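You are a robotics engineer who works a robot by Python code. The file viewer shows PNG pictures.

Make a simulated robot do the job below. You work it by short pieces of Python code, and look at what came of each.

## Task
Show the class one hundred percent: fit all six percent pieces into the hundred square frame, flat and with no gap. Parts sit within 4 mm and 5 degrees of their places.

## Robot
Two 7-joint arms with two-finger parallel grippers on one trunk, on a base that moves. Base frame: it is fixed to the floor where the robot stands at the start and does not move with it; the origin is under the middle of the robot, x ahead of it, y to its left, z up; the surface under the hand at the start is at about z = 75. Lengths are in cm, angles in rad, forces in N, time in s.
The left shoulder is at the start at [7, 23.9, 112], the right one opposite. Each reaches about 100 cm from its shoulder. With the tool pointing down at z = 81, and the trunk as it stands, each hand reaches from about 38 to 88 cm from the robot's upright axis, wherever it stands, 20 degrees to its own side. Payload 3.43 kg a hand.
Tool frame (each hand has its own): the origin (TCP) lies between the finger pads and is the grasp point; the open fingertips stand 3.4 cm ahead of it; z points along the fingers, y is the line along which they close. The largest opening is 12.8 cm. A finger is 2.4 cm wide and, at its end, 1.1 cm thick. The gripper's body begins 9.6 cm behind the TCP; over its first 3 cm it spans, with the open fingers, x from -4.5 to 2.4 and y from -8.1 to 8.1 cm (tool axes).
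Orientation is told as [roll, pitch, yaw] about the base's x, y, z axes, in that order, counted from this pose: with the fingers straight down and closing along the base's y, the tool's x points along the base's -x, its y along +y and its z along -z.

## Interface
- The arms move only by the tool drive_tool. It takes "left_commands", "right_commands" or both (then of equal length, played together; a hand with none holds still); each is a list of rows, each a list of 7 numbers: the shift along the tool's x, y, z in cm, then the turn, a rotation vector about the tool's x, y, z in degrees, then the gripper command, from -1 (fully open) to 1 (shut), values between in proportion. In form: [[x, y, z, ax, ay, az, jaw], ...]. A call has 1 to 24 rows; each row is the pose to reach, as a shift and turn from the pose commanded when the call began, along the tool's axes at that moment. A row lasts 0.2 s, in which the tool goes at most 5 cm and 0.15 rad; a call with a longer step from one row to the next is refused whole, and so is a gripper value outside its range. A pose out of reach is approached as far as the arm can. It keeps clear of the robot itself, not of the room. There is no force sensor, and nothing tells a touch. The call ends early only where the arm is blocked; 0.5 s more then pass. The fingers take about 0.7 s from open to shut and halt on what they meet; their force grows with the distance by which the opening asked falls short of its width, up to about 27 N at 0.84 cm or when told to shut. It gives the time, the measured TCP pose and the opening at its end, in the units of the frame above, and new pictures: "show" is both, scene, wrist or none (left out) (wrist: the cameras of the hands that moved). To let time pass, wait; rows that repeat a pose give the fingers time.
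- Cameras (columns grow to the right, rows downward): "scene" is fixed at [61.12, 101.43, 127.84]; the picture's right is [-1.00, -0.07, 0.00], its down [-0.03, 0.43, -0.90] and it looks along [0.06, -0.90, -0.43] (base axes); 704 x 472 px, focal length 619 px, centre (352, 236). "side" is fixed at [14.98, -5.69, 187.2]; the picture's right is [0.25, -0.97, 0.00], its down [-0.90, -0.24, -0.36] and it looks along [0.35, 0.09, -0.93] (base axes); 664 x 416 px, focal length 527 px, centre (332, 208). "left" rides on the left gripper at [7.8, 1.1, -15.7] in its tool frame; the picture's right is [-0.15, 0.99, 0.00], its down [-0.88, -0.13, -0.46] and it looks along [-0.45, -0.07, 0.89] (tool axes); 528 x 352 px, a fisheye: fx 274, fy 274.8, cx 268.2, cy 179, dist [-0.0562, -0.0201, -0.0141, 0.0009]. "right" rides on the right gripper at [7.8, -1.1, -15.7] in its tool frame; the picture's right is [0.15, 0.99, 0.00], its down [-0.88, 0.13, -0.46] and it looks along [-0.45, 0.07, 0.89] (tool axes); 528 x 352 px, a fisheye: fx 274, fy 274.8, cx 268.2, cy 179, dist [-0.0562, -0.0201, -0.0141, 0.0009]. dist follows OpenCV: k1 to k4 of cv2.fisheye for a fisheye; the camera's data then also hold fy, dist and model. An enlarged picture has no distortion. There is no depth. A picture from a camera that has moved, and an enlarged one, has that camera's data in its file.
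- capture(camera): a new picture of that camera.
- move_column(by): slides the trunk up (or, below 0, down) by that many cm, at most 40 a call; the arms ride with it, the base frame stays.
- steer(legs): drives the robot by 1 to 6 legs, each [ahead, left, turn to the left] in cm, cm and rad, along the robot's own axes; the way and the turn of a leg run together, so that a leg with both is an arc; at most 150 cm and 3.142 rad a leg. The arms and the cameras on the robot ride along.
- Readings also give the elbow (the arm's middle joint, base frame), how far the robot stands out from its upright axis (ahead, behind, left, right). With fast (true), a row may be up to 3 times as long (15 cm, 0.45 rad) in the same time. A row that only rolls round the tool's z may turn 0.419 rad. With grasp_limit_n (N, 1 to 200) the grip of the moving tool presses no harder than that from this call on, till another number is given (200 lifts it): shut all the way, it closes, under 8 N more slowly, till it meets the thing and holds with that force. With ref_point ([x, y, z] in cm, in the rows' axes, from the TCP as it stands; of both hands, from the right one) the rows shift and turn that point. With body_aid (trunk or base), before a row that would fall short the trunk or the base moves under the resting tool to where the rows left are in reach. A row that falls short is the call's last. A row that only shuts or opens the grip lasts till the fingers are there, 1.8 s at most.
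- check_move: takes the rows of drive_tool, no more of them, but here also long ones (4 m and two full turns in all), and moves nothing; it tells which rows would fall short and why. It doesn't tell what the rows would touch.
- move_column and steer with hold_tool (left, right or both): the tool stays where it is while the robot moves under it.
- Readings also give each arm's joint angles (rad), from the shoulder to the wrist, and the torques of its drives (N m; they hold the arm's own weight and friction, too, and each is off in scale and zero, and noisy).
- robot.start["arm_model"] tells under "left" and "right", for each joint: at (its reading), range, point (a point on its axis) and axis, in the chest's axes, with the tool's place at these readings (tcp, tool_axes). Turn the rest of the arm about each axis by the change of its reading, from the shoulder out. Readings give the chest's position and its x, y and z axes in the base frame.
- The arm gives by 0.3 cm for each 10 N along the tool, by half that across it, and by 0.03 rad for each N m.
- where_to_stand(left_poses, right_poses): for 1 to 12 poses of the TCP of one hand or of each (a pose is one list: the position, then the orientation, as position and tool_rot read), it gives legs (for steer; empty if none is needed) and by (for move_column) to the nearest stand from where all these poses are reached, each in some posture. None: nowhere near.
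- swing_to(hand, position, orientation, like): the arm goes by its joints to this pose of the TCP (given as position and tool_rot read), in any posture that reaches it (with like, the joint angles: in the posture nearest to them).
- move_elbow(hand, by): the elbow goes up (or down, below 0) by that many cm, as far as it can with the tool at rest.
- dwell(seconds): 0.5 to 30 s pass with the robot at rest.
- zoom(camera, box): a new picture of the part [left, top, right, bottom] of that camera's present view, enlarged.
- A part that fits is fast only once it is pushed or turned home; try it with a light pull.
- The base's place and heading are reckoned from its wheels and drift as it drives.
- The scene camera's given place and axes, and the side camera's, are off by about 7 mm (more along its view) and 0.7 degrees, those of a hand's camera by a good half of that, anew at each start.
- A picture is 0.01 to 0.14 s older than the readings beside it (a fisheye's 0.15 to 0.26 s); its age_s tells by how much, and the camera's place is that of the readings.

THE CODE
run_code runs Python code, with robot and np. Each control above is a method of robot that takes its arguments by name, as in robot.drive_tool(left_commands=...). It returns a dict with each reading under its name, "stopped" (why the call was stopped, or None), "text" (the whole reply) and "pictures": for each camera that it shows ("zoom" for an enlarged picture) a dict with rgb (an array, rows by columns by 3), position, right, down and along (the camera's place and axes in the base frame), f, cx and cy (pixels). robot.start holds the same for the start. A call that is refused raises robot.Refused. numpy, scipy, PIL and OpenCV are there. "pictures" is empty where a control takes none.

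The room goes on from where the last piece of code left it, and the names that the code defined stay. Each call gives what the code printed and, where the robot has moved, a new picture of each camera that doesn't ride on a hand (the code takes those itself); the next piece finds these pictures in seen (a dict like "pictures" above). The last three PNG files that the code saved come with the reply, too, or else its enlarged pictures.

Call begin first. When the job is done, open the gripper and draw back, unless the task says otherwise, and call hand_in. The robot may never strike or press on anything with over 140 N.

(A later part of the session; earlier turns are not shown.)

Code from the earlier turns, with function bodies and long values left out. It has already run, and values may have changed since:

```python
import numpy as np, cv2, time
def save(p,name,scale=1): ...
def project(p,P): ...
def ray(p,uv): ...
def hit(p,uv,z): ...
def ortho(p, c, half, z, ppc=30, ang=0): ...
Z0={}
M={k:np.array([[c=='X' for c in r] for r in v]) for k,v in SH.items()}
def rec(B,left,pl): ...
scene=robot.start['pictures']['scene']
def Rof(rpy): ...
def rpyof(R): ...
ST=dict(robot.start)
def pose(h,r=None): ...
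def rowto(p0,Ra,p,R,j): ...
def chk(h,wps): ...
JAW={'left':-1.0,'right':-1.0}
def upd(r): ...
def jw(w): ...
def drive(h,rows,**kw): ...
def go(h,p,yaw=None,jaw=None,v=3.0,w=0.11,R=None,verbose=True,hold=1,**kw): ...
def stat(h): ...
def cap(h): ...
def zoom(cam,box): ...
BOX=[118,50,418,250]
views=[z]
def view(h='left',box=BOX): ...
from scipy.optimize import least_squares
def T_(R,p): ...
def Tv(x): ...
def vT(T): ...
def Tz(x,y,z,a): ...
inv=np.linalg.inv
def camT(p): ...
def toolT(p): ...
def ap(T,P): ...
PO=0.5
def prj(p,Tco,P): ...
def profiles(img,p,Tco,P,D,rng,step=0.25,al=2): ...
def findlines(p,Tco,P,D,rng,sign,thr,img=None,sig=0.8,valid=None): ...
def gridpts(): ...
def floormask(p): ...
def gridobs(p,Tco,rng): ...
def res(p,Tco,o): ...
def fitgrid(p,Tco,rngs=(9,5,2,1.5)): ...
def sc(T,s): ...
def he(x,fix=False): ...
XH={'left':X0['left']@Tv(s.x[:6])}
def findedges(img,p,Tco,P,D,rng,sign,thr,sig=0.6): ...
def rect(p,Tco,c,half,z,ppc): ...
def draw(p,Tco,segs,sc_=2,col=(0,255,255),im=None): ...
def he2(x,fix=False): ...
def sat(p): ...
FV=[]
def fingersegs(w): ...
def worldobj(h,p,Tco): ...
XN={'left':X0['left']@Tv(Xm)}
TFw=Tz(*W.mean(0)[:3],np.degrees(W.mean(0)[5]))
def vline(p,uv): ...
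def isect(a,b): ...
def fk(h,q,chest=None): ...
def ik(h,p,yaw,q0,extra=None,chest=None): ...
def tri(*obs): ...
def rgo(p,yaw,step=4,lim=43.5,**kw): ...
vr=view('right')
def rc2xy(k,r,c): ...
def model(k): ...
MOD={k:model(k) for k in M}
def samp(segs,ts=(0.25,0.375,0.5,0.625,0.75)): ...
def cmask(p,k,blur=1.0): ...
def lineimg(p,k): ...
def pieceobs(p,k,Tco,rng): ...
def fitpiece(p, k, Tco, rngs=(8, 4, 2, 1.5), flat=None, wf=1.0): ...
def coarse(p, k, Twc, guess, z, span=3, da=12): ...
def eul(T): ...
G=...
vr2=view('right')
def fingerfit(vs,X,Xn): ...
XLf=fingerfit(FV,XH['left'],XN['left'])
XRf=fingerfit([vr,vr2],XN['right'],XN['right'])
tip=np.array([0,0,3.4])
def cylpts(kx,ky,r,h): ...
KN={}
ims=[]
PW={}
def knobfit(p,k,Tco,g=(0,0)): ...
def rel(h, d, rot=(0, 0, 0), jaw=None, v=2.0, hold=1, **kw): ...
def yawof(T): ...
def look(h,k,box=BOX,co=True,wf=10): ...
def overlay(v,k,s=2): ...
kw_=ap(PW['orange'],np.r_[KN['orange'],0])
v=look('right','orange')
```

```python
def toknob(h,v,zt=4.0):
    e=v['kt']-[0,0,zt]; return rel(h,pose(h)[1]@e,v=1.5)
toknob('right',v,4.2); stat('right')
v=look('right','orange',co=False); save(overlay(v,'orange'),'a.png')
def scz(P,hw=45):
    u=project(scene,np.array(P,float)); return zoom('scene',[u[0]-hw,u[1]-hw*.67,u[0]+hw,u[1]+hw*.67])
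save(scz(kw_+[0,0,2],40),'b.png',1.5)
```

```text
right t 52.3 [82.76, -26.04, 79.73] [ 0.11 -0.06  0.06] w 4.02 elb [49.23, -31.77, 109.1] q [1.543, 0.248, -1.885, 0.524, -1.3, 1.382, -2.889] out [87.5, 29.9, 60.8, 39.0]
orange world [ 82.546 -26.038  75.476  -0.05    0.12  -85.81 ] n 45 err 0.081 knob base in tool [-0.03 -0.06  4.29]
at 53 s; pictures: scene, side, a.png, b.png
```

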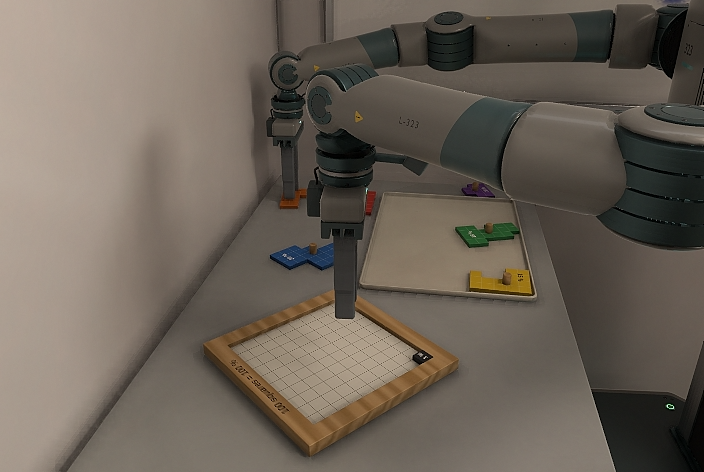

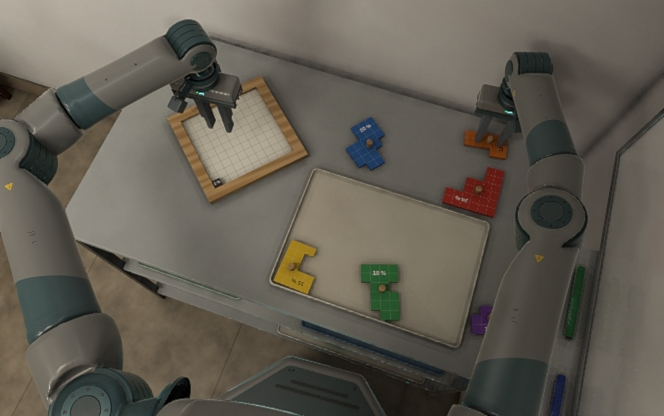

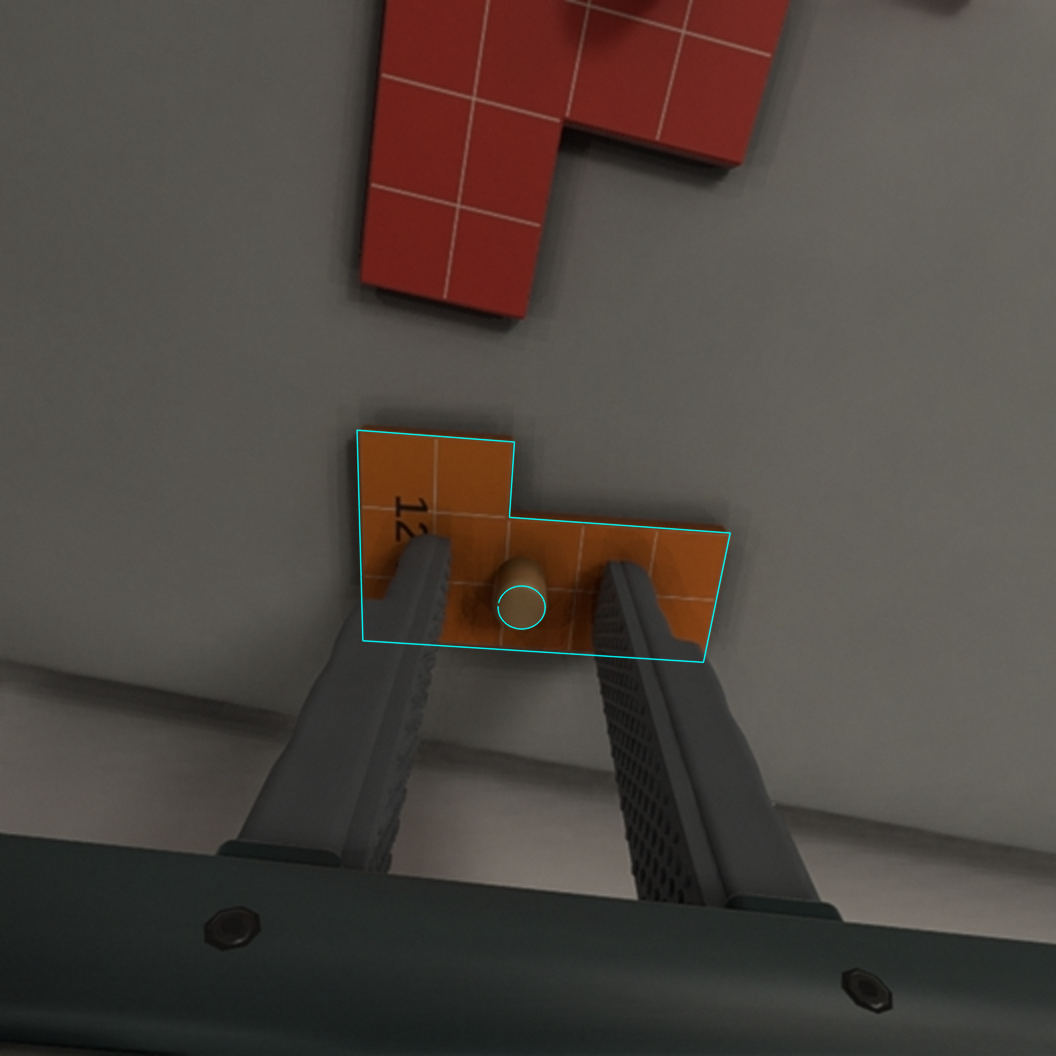

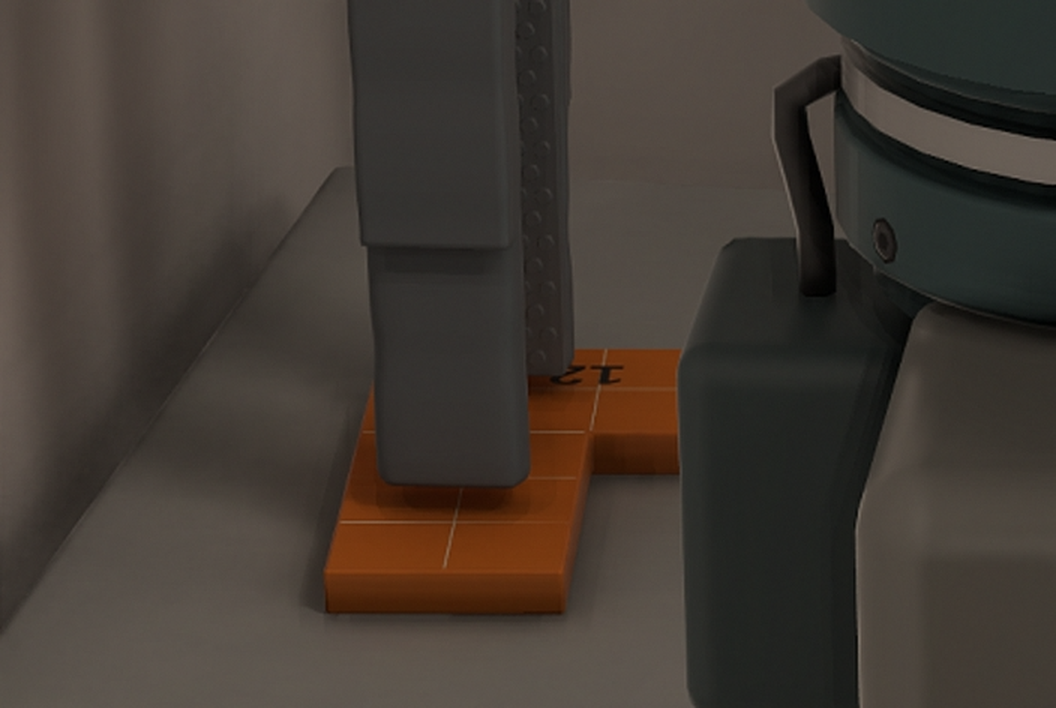

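```python
XH['right'][2,3]-=0.35
def grip(h,jaw,**kw):
    JAW[h]=jaw; return drive(h,[[0,0,0,0,0,0,jaw]]*3,**kw)
grip('right',1.0,grasp_limit_n=20); print(ST['right_width'])
v=look('right','orange',co=False); Th=XH['right']@v['T']
rel('right',(0,0,3),v=1.0); stat('right')
PW['orange']=T_(*pose('right')[::-1])@Th
v=look('right','orange',co=False,wf=0.3); save(overlay(v,'orange'),'a.png'); print(eul(inv(Th)@XH['right']@v['T']))
```

```text
1.28
orange world [ 82.511 -25.961  75.726  -0.04    0.13  -85.81 ] n 46 err 0.084 knob base in tool [-0.1   0.05  3.86]
right t 56.6 [82.68, -26.03, 82.49] [-0.06  0.    0.06] w 1.28 elb [49.36, -32.32, 110.85] q [1.587, 0.265, -1.881, 0.564, -1.302, 1.417, -2.868] out [87.5, 29.9, 60.8, 39.8]
orange world [ 82.535 -25.976  78.727  -1.11    0.17  -85.85 ] n 44 err 0.082 knob base in tool [-0.1   0.05  3.86]
[ 0.    -0.004  0.003 -1.05   0.05  -0.08 ]
at 57 s; pictures: scene, side, a.png
```

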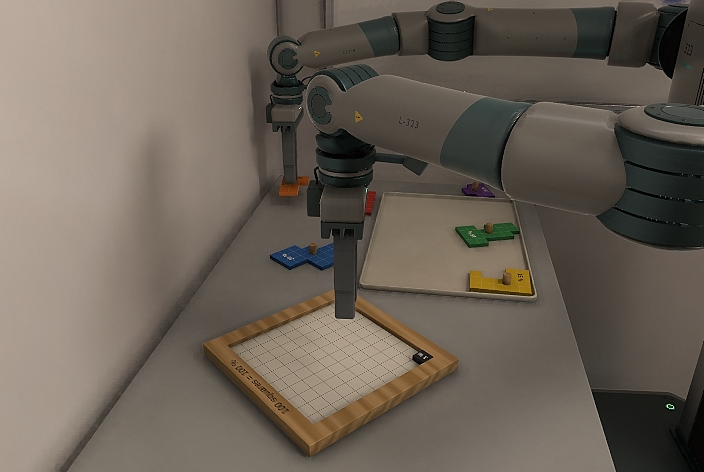

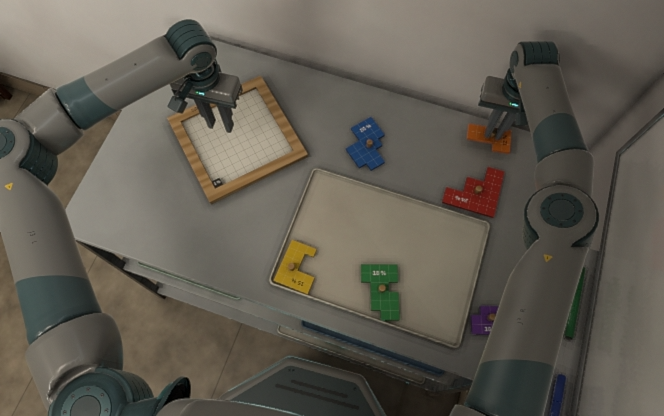

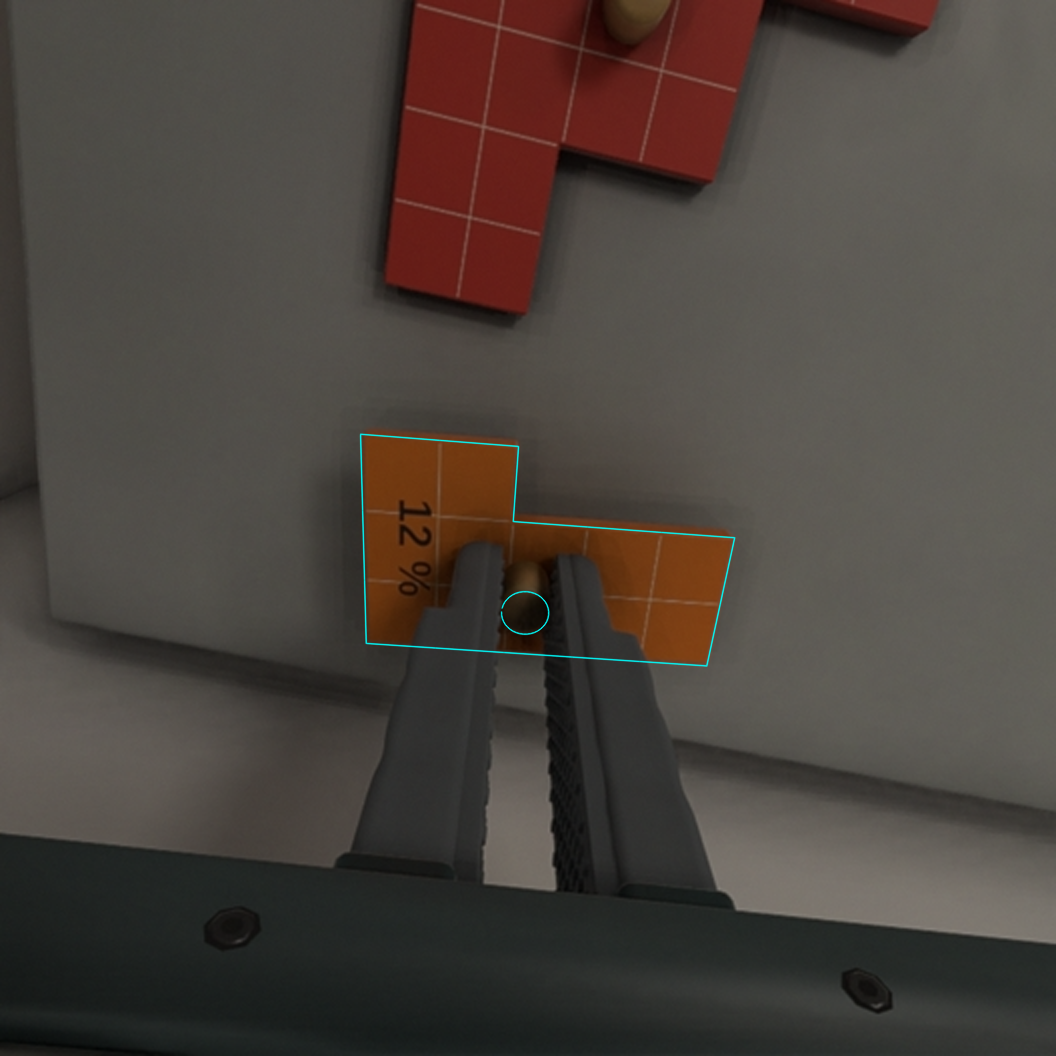

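```python
HELD={'right':('orange',XH['right']@v['T'])}
rgo((81,-20,87),0); rgo((76,-4,90),0,step=6)
def backproj(p,Tco,q,z=0):
    Toc=inv(Tco); d=np.c_[(q[:,0]+PO-p['cx'])/p['f'],(q[:,1]+PO-p['cy'])/p['f'],np.ones(len(q))]@Toc[:3,:3].T
    return Toc[:3,3]+d*((z-Toc[2,3])/d[:,2])[:,None],d
def insets(p,k,T):
    P,D,N=samp(MOD[k][1]); ch={'red':0,'orange':0,'yellow':0,'green':1,'blue':2,'purple':2}[k]
    a=p['rgb'].astype(float); img=a.max(2)-a.min(2)
    ok,q,n=findedges(img,p,T,P,D,4,0,3); H,d=backproj(p,T,q)
    off=((H-P)*N).sum(1); sl=(d*N).sum(1)/-d[:,2]
    for nn in([1,0,0],[-1,0,0],[0,1,0],[0,-1,0]):
        m=ok&(N@np.array(nn)>.5)
        if m.sum()>3: print('  ',k,nn,'slope',round(np.median(sl[m]),2),'off',np.round(np.percentile(off[m],[25,50,75]),3),m.sum())
for k in M:
    insets(Z0[k],k,inv(camT(Z0[k]))@PW[k]) if k!='orange' else None
v=view('right',[268-70,165-45,268+70,165+45]); T,o,e=fitpiece(v,'orange',inv(XH['right'])@HELD['right'][1],rngs=(6,3,2)); v['T']=T; print(eul(inv(HELD['right'][1])@XH['right']@T),len(o[0]),e)
insets(v,'orange',T); save(v,'a.png',2)
```

```text
[ 81.9 -23.   84.9] elb [49.2, -32.26, 112.53] out 40.3 q [ 1.63  0.27 -1.88  0.67 -1.31  1.43 -2.77]
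[ 81.  -20.   86.8] elb [48.92, -31.89, 114.53] out 40.2 q [ 1.7   0.26 -1.94  0.76 -1.24  1.43 -2.69]
[ 79.1 -14.5  88.1] elb [49.08, -30.6, 115.94] out 39.1 q [ 1.73  0.23 -1.93  0.87 -1.25  1.42 -2.55]
[77.2 -8.7 89.1] elb [49.39, -28.39, 117.1] out 36.9 q [ 1.74  0.18 -1.91  0.94 -1.24  1.42 -2.44]
[76.1 -3.9 89.8] elb [49.22, -24.92, 117.24] out 33.5 q [ 1.75  0.1  -1.9   0.92 -1.24  1.44 -2.37]
   red [1, 0, 0] slope 0.2 off [-0.01  -0.009 -0.005] 30
   red [-1, 0, 0] slope -0.12 off [-0.041 -0.008  0.016] 30
   red [0, 1, 0] slope 0.53 off [-0.109 -0.081 -0.052] 30
   red [0, -1, 0] slope -0.45 off [0.028 0.03  0.033] 30
   yellow [1, 0, 0] slope -0.14 off [-0.038 -0.027 -0.012] 25
   yellow [-1, 0, 0] slope 0.19 off [-0.038 -0.037 -0.036] 25
   yellow [0, 1, 0] slope 0.27 off [-0.09  -0.054 -0.049] 25
   yellow [0, -1, 0] slope -0.18 off [0.019 0.021 0.022] 25
   green [1, 0, 0] slope 0.13 off [-0.058 -0.053 -0.052] 30
   green [-1, 0, 0] slope -0.07 off [-0.024 -0.009 -0.002] 30
   green [0, 1, 0] slope 0.27 off [-0.048 -0.042 -0.039] 25
   green [0, -1, 0] slope -0.18 off [-0.062 -0.018 -0.007] 25
   purple [1, 0, 0] slope 0.33 off [-0.069 -0.056 -0.051] 12
   purple [-1, 0, 0] slope -0.26 off [0.002 0.012 0.017] 15
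   purple [0, 1, 0] slope 0.19 off [-0.057 -0.05  -0.047] 20
   purple [0, -1, 0] slope -0.15 off [-0.014 -0.011 -0.008] 19
   blue [1, 0, 0] slope 0.39 off [-0.08  -0.057 -0.052] 30
   blue [-1, 0, 0] slope -0.31 off [-0.016 -0.     0.014] 30
   blue [0, 1, 0] slope 0.47 off [-0.059 -0.035 -0.031] 25
   blue [0, -1, 0] slope -0.38 off [-0.034 -0.019 -0.001] 25
[-0.001 -0.001 -0.001  0.05  -0.01   0.03 ] 45 0.0934792950015387
   orange [1, 0, 0] slope 0.2 off [-0.049 -0.045 -0.041] 15
   orange [-1, 0, 0] slope 0.16 off [-0.033 -0.021 -0.007] 10
   orange [0, 1, 0] slope 0.54 off [-0.054 -0.05  -0.048] 12
   orange [0, -1, 0] slope -0.34 off [0.009 0.012 0.019] 25
at 64 s; pictures: scene, side, a.png
```

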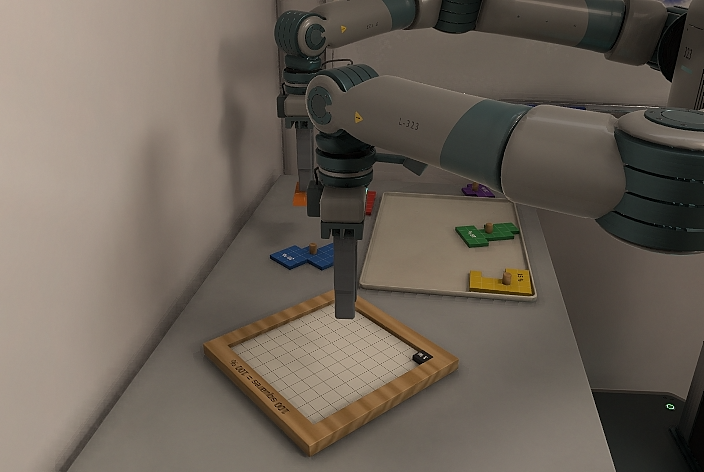

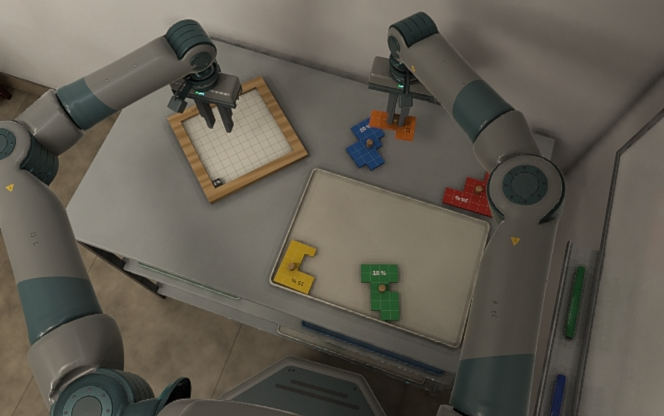

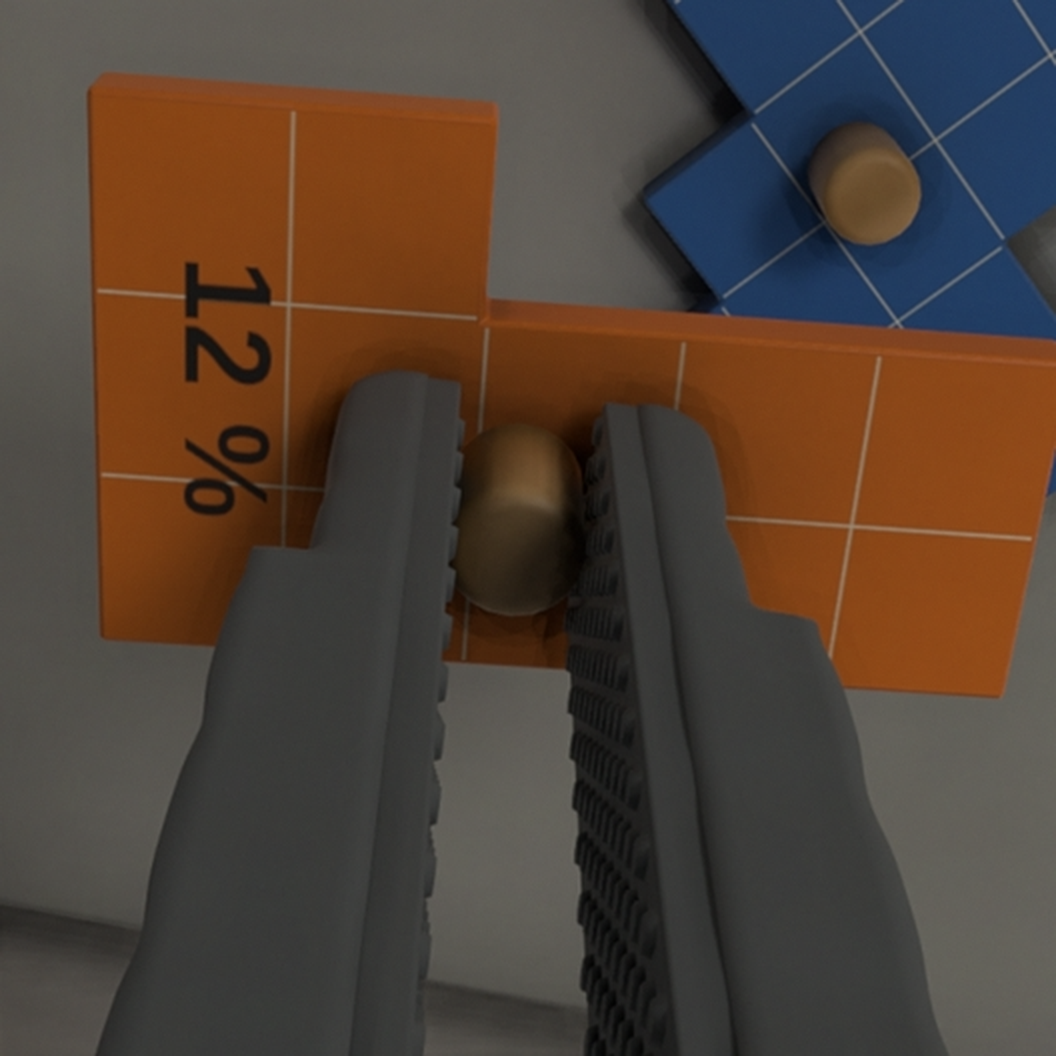

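```python
go('left',(58,40,100),0,jaw=jw(6))
go('left',(45,48,106),100)
p=cap('left'); save(p,'l.png',2)
go('left',(42,48,108),R=Rof(np.radians([0,-25,125])))
p2=cap('left'); save(p2,'l2.png',2)
save(np.hstack([ortho(p,(0,70),80,0,4),ortho(p2,(0,70),80,0,4)]),'o.png')
```

```text
left t 65.8 [58.26, 40.1, 100.07] [0.   0.06 0.11] w 6.05 elb [31.19, 59.19, 115.62] q [1.77, 1.033, -1.482, 1.737, 1.716, -1.806, 0.726] out [81.7, 29.9, 66.8, 33.3]
left t 69.5 [44.65, 47.93, 105.66] [-0.17  0.17 99.58] w 6.05 elb [18.6, 65.11, 115.55] q [1.902, 1.347, -1.41, 1.986, 1.845, -1.969, 2.438] out [81.6, 29.9, 72.7, 33.3]
left t 71.3 [42.03, 48.06, 108.15] [ -0.17 -25.44 125.13] w 6.05 elb [21.12, 60.55, 127.95] q [2.557, 1.084, -2.281, 2.002, 1.927, -2.019, 2.927] out [81.6, 29.9, 69.4, 33.2]
at 71 s; pictures: scene, side, l.png, l2.png, o.png
```

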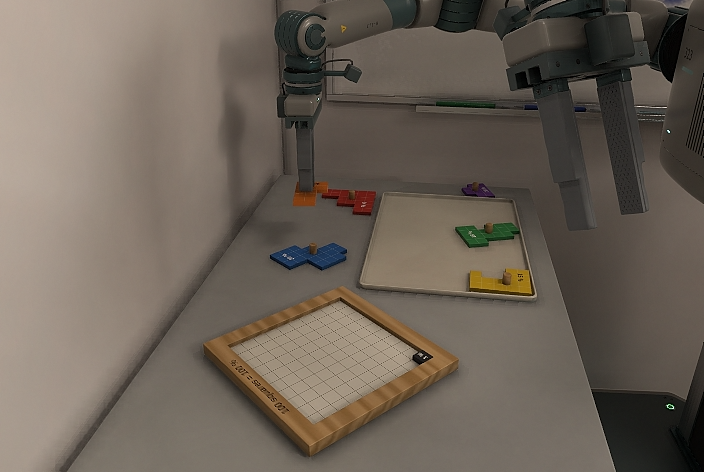

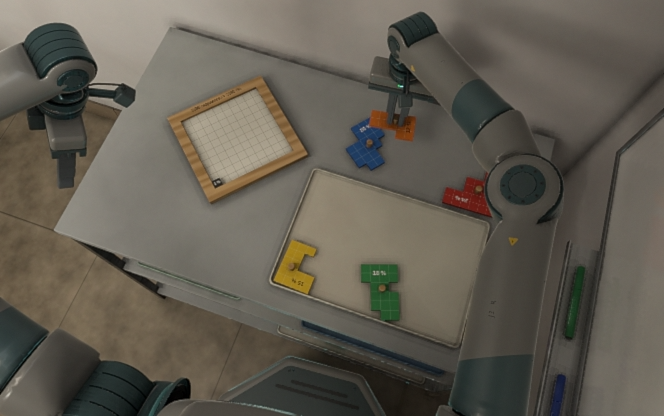

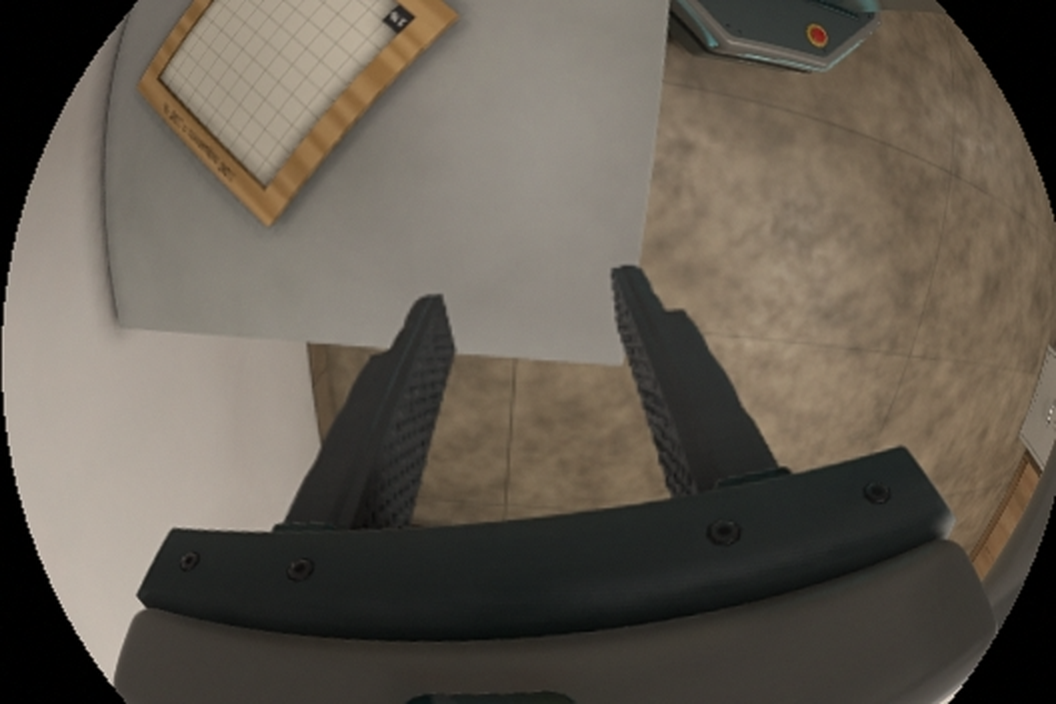

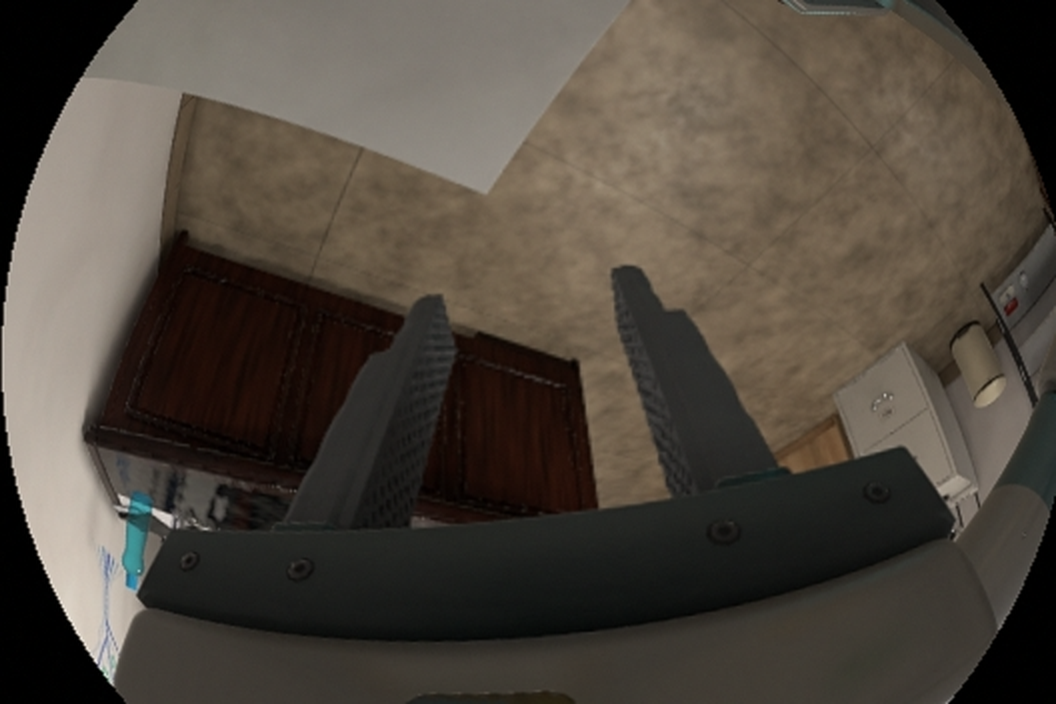

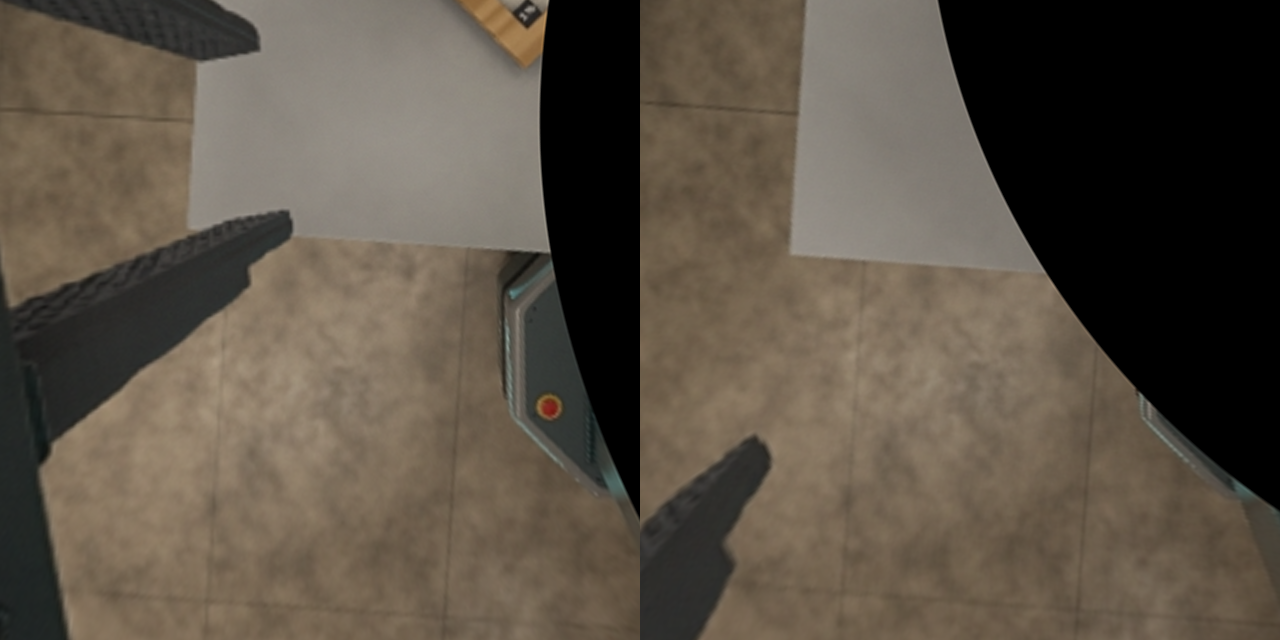

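```python
go('left',(42,46,105),60)
go('left',(38,42,103),0)
r=upd(robot.steer(legs=[[0,34,0]])); print(r['text'])
```

```text
left t 74.3 [42.08, 45.75, 105.02] [-0.17 -0.06 60.05] w 6.05 elb [15.57, 64.87, 119.5] q [2.527, 1.344, -2.115, 2.086, 1.934, -1.81, 1.78] out [81.6, 29.9, 73.2, 33.2]
left t 76.8 [37.89, 41.97, 103.0] [-0.06  0.11  0.11] w 6.05 elb [14.8, 65.53, 118.02] q [2.466, 1.381, -2.028, 2.276, 1.969, -1.789, 0.902] out [81.6, 29.9, 73.4, 33.2]
time_s: 79.5
left_position: [37.4, 75.77, 103.0]
left_tool_rot: [-0.003, 0.001, 0.011]
left_width: 6.05
left_joint angles: [2.466, 1.381, -2.028, 2.274, 1.969, -1.789, 0.902]
left_joint torques: [14.12, -22.85, 5.53, -1.8, 0.13, -0.15, 0.11]
left_elbow: [14.31, 99.07, 118.12]
right_position: [75.85, 30.59, 89.86]
right_tool_rot: [-0.005, 0.005, 0.012]
right_width: 1.28
right_joint angles: [1.759, 0.091, -1.923, 0.915, -1.216, 1.428, -2.379]
right_joint torques: [33.03, 1.75, 9.66, -1.77, -0.42, 0.95, -0.12]
right_elbow: [49.33, 9.11, 117.6]
trunk travel left (down, up): [-58.6, 35.4]
robot x, y, heading: [-0.06, 33.57, 0.01]
stands out: [81.6, 29.9, 73.5, 33.1]
chest position: [0.32, 33.68, 110.5]
chest axes: [[0.9999, 0.0095, -0.0039], [-0.0095, 1.0, -0.0024], [0.0038, 0.0024, 1.0]]
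at 79 s; pictures: scene, side
```

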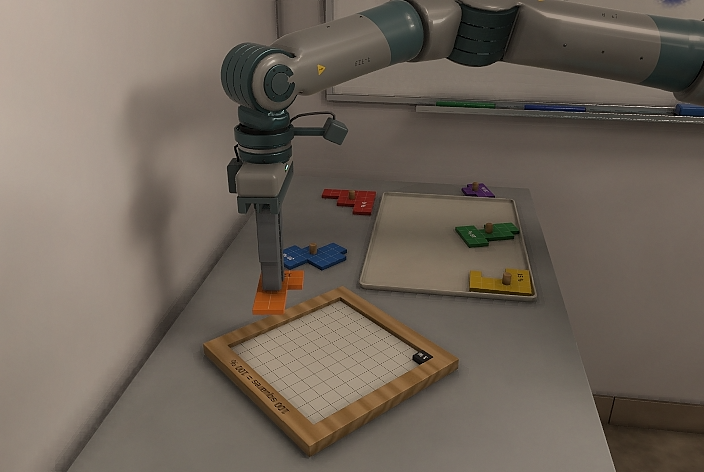

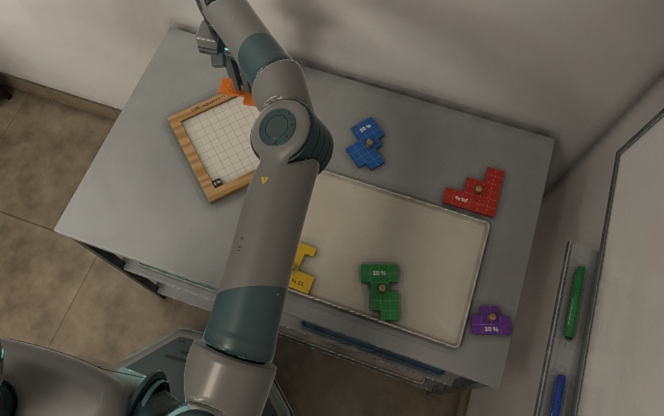

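```python
def gridinit(v,h,TFg):
    Twc=toolT(v)@XH[h]; best=None
    # coarse: match the wooden rim ring in the frame plane
    hsv=cv2.cvtColor(cv2.GaussianBlur(v['rgb'],(0,0),1),cv2.COLOR_RGB2HSV).astype(int)
    wood=((np.abs(hsv[...,0]-15)<7)&(hsv[...,1]>90)&(hsv[...,1]<175)).astype(np.uint8)*255
    for da in np.arange(-3,3.1,1):
        Tg=TFg@Tz(0,0,0,da); mk=rect({**v,'rgb':wood},inv(Twc)@Tg,(0,0),16,0.6,10).astype(np.float32)/255
        u=(np.arange(260)+.5)/10-13; U,V=np.meshgrid(u,u); m=np.maximum(abs(U),abs(V)); t=(((m>10)&(m<12.45))*2.-1).astype(np.float32)
        _,mx,_,loc=cv2.minMaxLoc(cv2.matchTemplate(mk,t,cv2.TM_CCORR))
        if best is None or mx>best[0]: best=(mx,Tg@Tz(loc[0]/10-3,3-loc[1]/10,0,0))
    return inv(Twc)@best[1]
def floormask(p):
    hsv=cv2.cvtColor(cv2.GaussianBlur(p['rgb'],(0,0),1.0),cv2.COLOR_RGB2HSV)
    return (hsv[...,2]>80)&(hsv[...,1]<70)&(hsv[...,1]>12)
rviews=[]; TFr=TFw.copy(); TFr[2,3]=75.7
for (x,y,zz,rp) in [(68,31,88,(0,0,0)),(68,31,87,(0,0,-60)),(68,31,87,(0,0,-120)),(68,32,87,(0,0,-170)),(67,31,90,(18,0,-110)),(67,31,90,(-18,0,-80)),(67,31,90,(0,18,-50)),(67,31,90,(0,-18,-20)),(66,28,92,(0,0,-40))]:
    go('right',(x,y,zz),R=Rof(np.radians(rp)))
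    v=view('right'); T,o,e=fitgrid(v,gridinit(v,'right',TFr),(6,3,2,1.5)); v['Tcf']=T; rviews.append(v); print('    ',len(o[0]),round(e,3),eul(toolT(v)@XH['right']@T))
save(np.vstack([np.hstack([v['rgb'] for v in rviews[i:i+3]]) for i in (0,3,6)]),'v.png',0.7)
```

```text
right t 80.6 [68.2, 30.84, 87.83] [-0.06 -0.06  0.11] w 1.28 elb [48.87, 3.59, 118.96] q [1.801, 0.218, -1.939, 1.344, -1.274, 1.318, -2.089] out [73.6, 29.9, 73.4, 38.3]
     314 0.014 [ 68.696  31.573  76.163  -0.33    0.2   -46.58 ]
right t 84.0 [67.78, 30.97, 87.11] [  0.17   0.23 -60.1 ] w 1.28 elb [48.27, 4.68, 121.04] q [1.857, 0.194, -2.054, 1.356, -1.185, 1.229, -1.058] out [74.8, 29.9, 73.4, 37.6]
     337 0.018 [ 68.625  31.592  76.208   0.23    0.39  -46.68 ]
right t 87.0 [68.03, 30.94, 87.07] [   0.17   -0.23 -120.15] w 1.28 elb [47.97, 6.49, 122.96] q [1.918, 0.148, -2.178, 1.342, -1.073, 1.152, -0.058] out [75.0, 29.9, 73.4, 35.8]
     334 0.012 [ 68.507  31.509  76.261   0.32    0.09  -46.68 ]
right t 89.8 [67.97, 32.04, 86.96] [  -0.23   -0.17 -169.65] w 1.28 elb [48.02, 7.44, 123.23] q [1.92, 0.122, -2.196, 1.325, -1.044, 1.136, 0.801] out [78.1, 29.9, 73.4, 34.7]
     345 0.012 [ 68.511  31.632  76.281   0.38   -0.17  -46.58 ]
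right t 93.0 [66.99, 30.96, 90.01] [  18.05   -0.17 -110.47] w 1.28 elb [46.14, 6.39, 128.2] q [2.039, 0.141, -2.203, 1.618, -1.424, 1.073, 0.161] out [71.0, 29.9, 73.4, 34.7]
     378 0.014 [ 68.557  31.558  76.169   0.32    0.1   -46.46 ]
right t 96.5 [67.16, 31.15, 90.1] [-17.76   0.23 -79.81] w 1.28 elb [49.46, 9.22, 118.38] q [1.782, 0.084, -1.977, 0.997, -0.988, 1.611, -0.927] out [80.8, 29.9, 73.4, 33.0]
     365 0.013 [ 68.583  31.678  76.353   0.17    0.42  -46.72 ]
right t 98.7 [66.95, 30.73, 89.92] [  0.06  17.93 -50.25] w 1.28 elb [48.54, -0.04, 116.89] q [1.742, 0.302, -1.831, 1.255, -1.038, 1.36, -1.396] out [77.8, 29.9, 73.3, 41.8]
     247 0.026 [ 68.623  31.55   76.226   0.07    0.39  -46.7  ]
right t 101.4 [67.19, 31.1, 89.98] [ -0.4  -18.11 -19.54] w 1.28 elb [47.5, 3.94, 123.68] q [1.918, 0.206, -2.019, 1.611, -1.557, 1.239, -1.412] out [69.9, 29.9, 73.4, 37.2]
     379 0.014 [ 68.686  31.463  76.253  -0.19    0.28  -46.63 ]
right t 103.5 [65.81, 28.01, 92.01] [  0.11   0.4  -39.88] w 1.28 elb [47.36, -0.01, 122.21] q [1.874, 0.307, -1.923, 1.47, -1.246, 1.347, -1.361] out [72.1, 29.9, 73.4, 41.9]
     334 0.019 [ 68.531  31.581  76.315  -0.02    0.45  -46.57 ]
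at 104 s; pictures: scene, side, v.png
```

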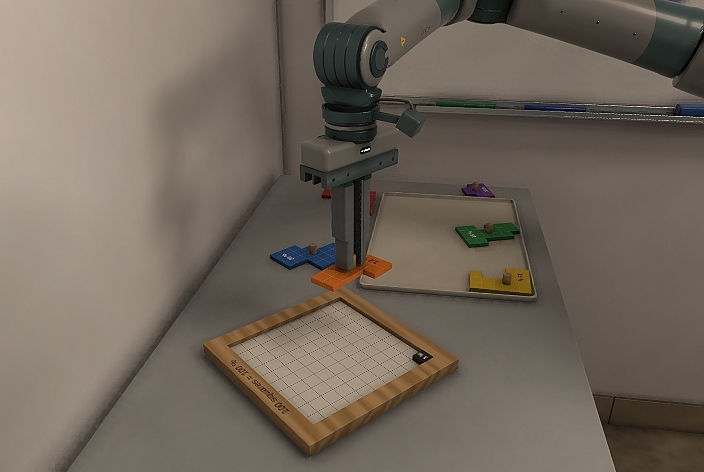

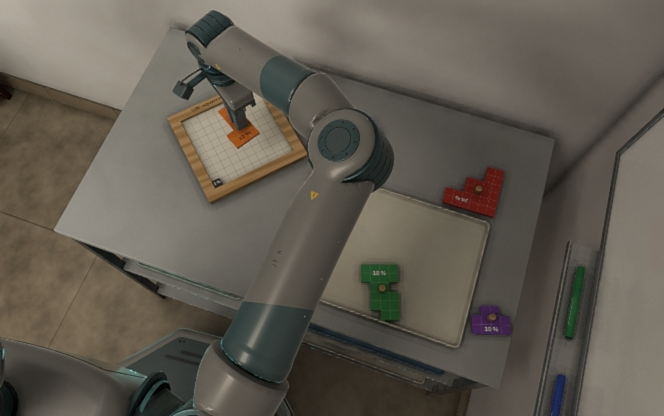

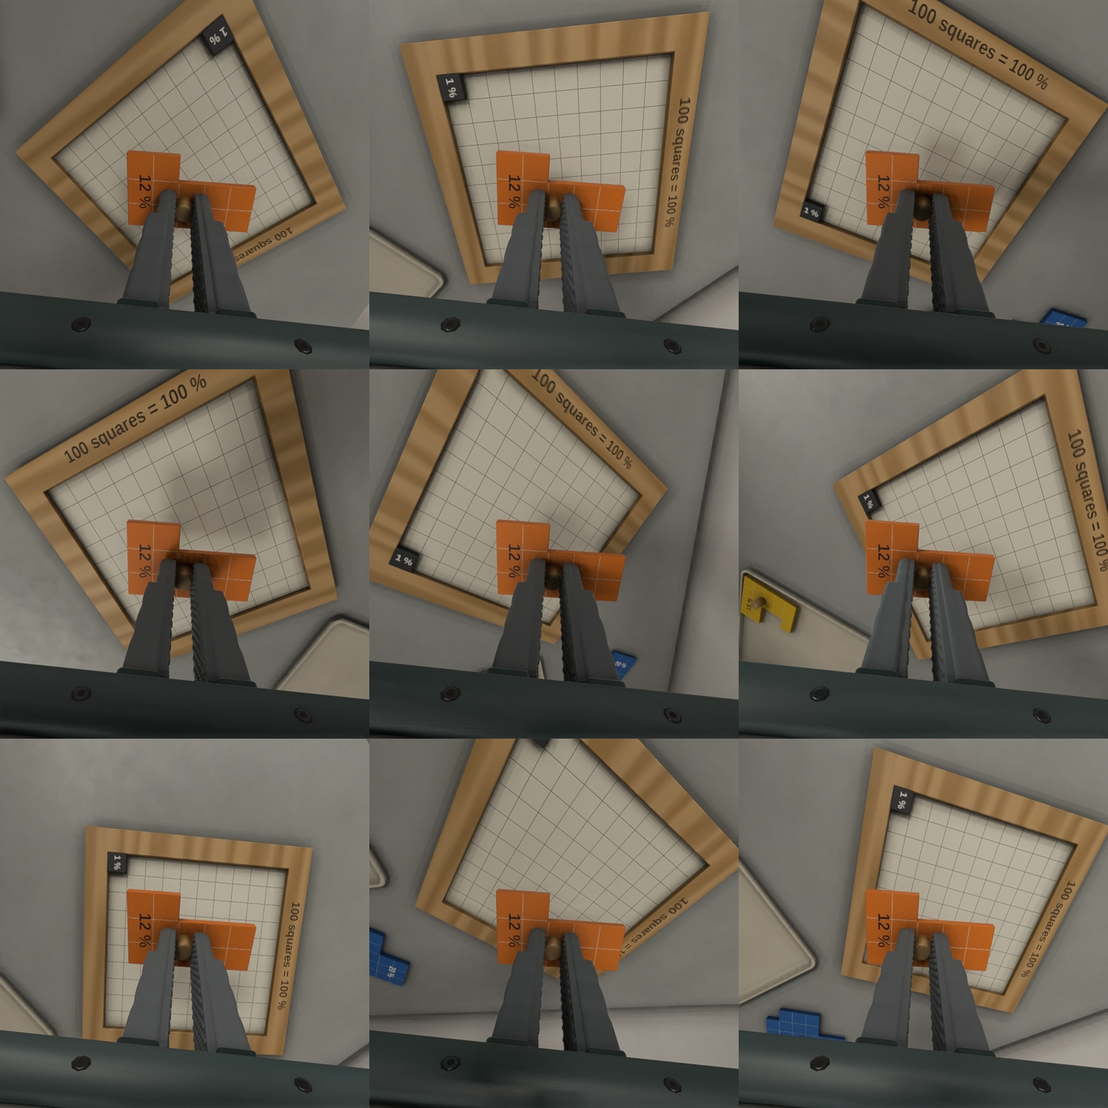

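```python
XN['right']=XN['right']@Tv(np.mean([vT(inv(XN['right'])@inv(toolT(v))@camT(v)) for v in rviews],0))
Xr0=XH['right'].copy(); TFr=Tz(68.58,31.57,76.24,-46.6)
def her(x):
    X=Xr0@Tv(x[:6]); F=TFr@Tv(x[6:]); out=[]
    for v in rviews:
        for Tt in(toolT(v),camT(v)@inv(XN['right'])):
            e=vT(inv(Tt)@F@inv(v['Tcf'])@inv(X)); out+=list(e[:3]/0.07)+list(e[3:]/0.0015)
    out.append((ap(X@inv(Xr0),tip)[2]-3.4)/0.15)
    return np.array(out)
s=least_squares(her,np.zeros(12)); XH['right']=Xr0@Tv(s.x[:6]); TFr=TFr@Tv(s.x[6:]); print(s.x.round(4),eul(TFr),np.std(s.fun)); print('tip',ap(XH['right']@inv(Xr0),tip))
Tcp=inv(Xr0)@HELD['right'][1]
def bbox(h,Tcp,k,m=1.0):
    pts=np.array([s[0] for s in MOD[k][1]]+[s[1] for s in MOD[k][1]]); Q=ap(Tcp,pts)
    fe=robot.start['pictures'][h]; u=project({**fe,'position':np.zeros(3),'right':np.array([1.,0,0]),'down':np.array([0,1.,0]),'along':np.array([0,0,1.])},Q)
    c=(u.min(0)+u.max(0))/2; hw=(u.max(0)-u.min(0)).max()/2*m+4
    return [c[0]-hw,c[1]-hw,c[0]+hw,c[1]+hw]
vs=[]
for m in(1.0,1.07,1.15,1.3,1.6,2.2):
    v=zoom('right',bbox('right',Tcp,'orange',m)); T,o,e=fitpiece(v,'orange',Tcp,rngs=(5,2,1.5)); print(m,v['f'],len(o[0]),round(e,3),eul(inv(Tcp)@T)); vs.append((v,o))
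save(vs[0][0],'a.png',1.5)
for hw in(150,120,90,60):
    v=zoom('right',[268-hw,150-hw,268+hw,150+hw]); T,o,e=fitgrid(v,rviews[-1]['Tcf'],(3,2,1.5)); print(hw,v['f'],len(o[0]),round(e,3),eul(inv(rviews[-1]['Tcf'])@T))
```

```text
[ 0.0766 -0.2074 -0.085  -0.0071 -0.0016  0.0012  0.0159  0.02    0.0465  0.0003 -0.0004 -0.0021] [ 68.605  31.572  76.286   0.01   -0.02  -46.72 ] 0.715141841616127
tip [0.09745624 0.03269576 3.36170075]
1.0 944.3 45 0.067 [ 0.004  0.011 -0.021  0.03  -0.05   0.13 ]
1.07 876.9 44 0.068 [ 0.004  0.01  -0.02   0.1    0.01   0.15 ]
1.15 808.6 46 0.069 [ 0.002  0.01  -0.018  0.21  -0.04   0.14 ]
1.3 701.0 47 0.058 [ 0.001  0.013 -0.017  0.09   0.05   0.17 ]
1.6 536.7 46 0.055 [-0.003  0.016 -0.019  0.18   0.06   0.18 ]
Traceback (most recent call last):
  File "code28", line 20, in <module>
    v=zoom('right',bbox('right',Tcp,'orange',m)); T,o,e=fitpiece(v,'orange',Tcp,rngs=(5,2,1.5)); print(m,v['f'],len(o[0]),round(e,3),eul(inv(Tcp)@T)); vs.append((v,o))
  File "code5", line 32, in zoom
    r=upd(robot.zoom(camera=cam,box=[float(b) for b in box])); p=r['pictures']['zoom']
          ~~~~~~~~~~^^^^^^^^^^^^^^^^^^^^^^^^^^^^^^^^^^^^^^^^
Refused: -2.4524386005878966 is not a number from 0 to 352
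at 104 s; pictures: 151_zoom.png, 152_zoom.png, 153_zoom.png
```

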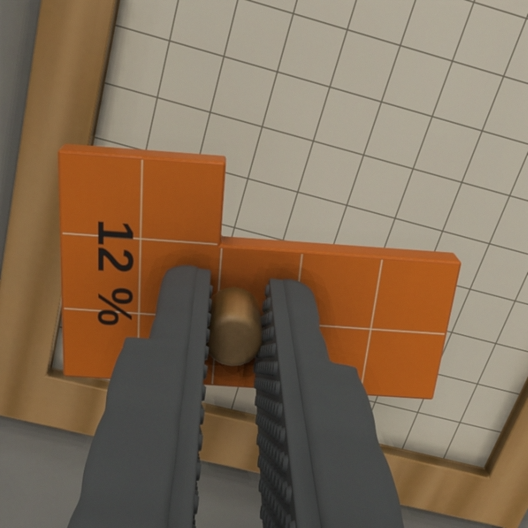

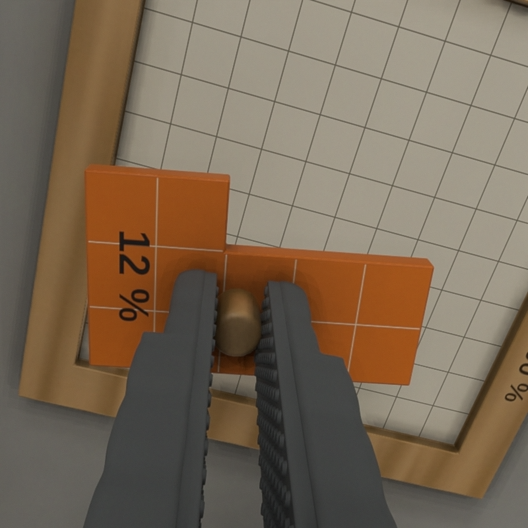

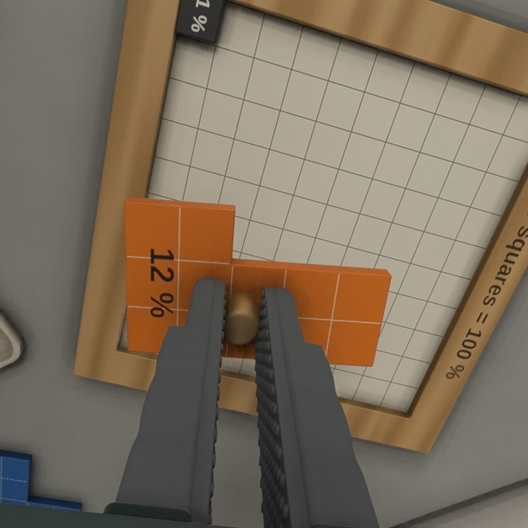

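```python
def clampbox(b):
    b=np.array(b,float); w=min(b[2]-b[0],528);hh=min(b[3]-b[1],352)
    x=np.clip(b[0],0,528-w);y=np.clip(b[1],0,352-hh); return [x,y,x+w,y+hh]
allv=views+rviews
def edgefit(name,half,z,ax,sg,imgf,sign,thr,minsl,ts=np.arange(-7,9,0.5),rng=2.0):
    out=[]
    for v in allv:
        P=np.zeros((len(ts),3));P[:,ax]=sg*half;P[:,1-ax]=ts;P[:,2]=z; D=np.zeros_like(P);D[:,1-ax]=1
        ok,q,n=findedges(imgf(v),v,v['Tcf'],P,D,rng,sign,thr)
        if ok.sum()<0.5*len(ts): continue
        H,d=backproj(v,v['Tcf'],q[ok],z); sl=np.median(sg*d[:,ax]/-d[:,2])
        if sl>minsl: out.append((sl,np.median(H[:,ax])*sg))
    o=np.array(out)
    if len(o)>2:
        c=np.polyfit(o[:,0],o[:,1],1); print(name,ax,sg,'n',len(o),'median',np.median(o[:,1]).round(3),'at slope0',c[1].round(3),'height',(z+c[0]).round(3),'rms',np.std(o[:,1]-np.polyval(c,o[:,0])).round(3))
blue=lambda v:v['rgb'][...,2].astype(float); red=lambda v:v['rgb'][...,0].astype(float)
for ax,sg in((0,1),(0,-1),(1,1),(1,-1)):
    edgefit('foot',10.05,0,ax,sg,blue,0,4,0.3)
    edgefit('top',10.07,0.6,ax,sg,red,0,4,0.3)
    edgefit('outer',12.47,0.6,ax,sg,sat,0,4,0.05)
for ax in(0,1):
    edgefit('tile top',8.03,0.8,ax,-1,red,0,5,0.05,ts=np.arange(-9.6,-8.3,0.1))
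    edgefit('tile out',10.05,0.8,ax,-1,red,0,5,-5,ts=np.arange(-9.6,-8.3,0.1))
```

```text
foot 0 1 n 14 median 9.962 at slope0 9.962 height 0.001 rms 0.007
top 0 1 n 14 median 10.051 at slope0 10.029 height 0.635 rms 0.005
outer 0 1 n 15 median 12.5 at slope0 12.467 height 0.648 rms 0.003
top 0 -1 n 3 median 10.124 at slope0 10.08 height 0.689 rms 0.004
outer 0 -1 n 18 median 12.515 at slope0 12.513 height 0.609 rms 0.003
foot 1 1 n 15 median 9.993 at slope0 9.971 height 0.039 rms 0.005
top 1 1 n 15 median 10.089 at slope0 10.073 height 0.625 rms 0.003
outer 1 1 n 19 median 12.51 at slope0 12.492 height 0.631 rms 0.003
foot 1 -1 n 7 median 9.961 at slope0 9.936 height 0.042 rms 0.007
top 1 -1 n 6 median 10.078 at slope0 10.058 height 0.634 rms 0.005
outer 1 -1 n 18 median 12.488 at slope0 12.481 height 0.629 rms 0.003
tile top 0 -1 n 6 median 8.095 at slope0 8.112 height 0.718 rms 0.003
tile out 0 -1 n 18 median 10.097 at slope0 10.11 height 0.676 rms 0.005
tile top 1 -1 n 9 median 8.065 at slope0 8.104 height 0.686 rms 0.005
tile out 1 -1 n 17 median 10.06 at slope0 10.088 height 0.665 rms 0.003
at 104 s; pictures: none, as the robot has not moved
```

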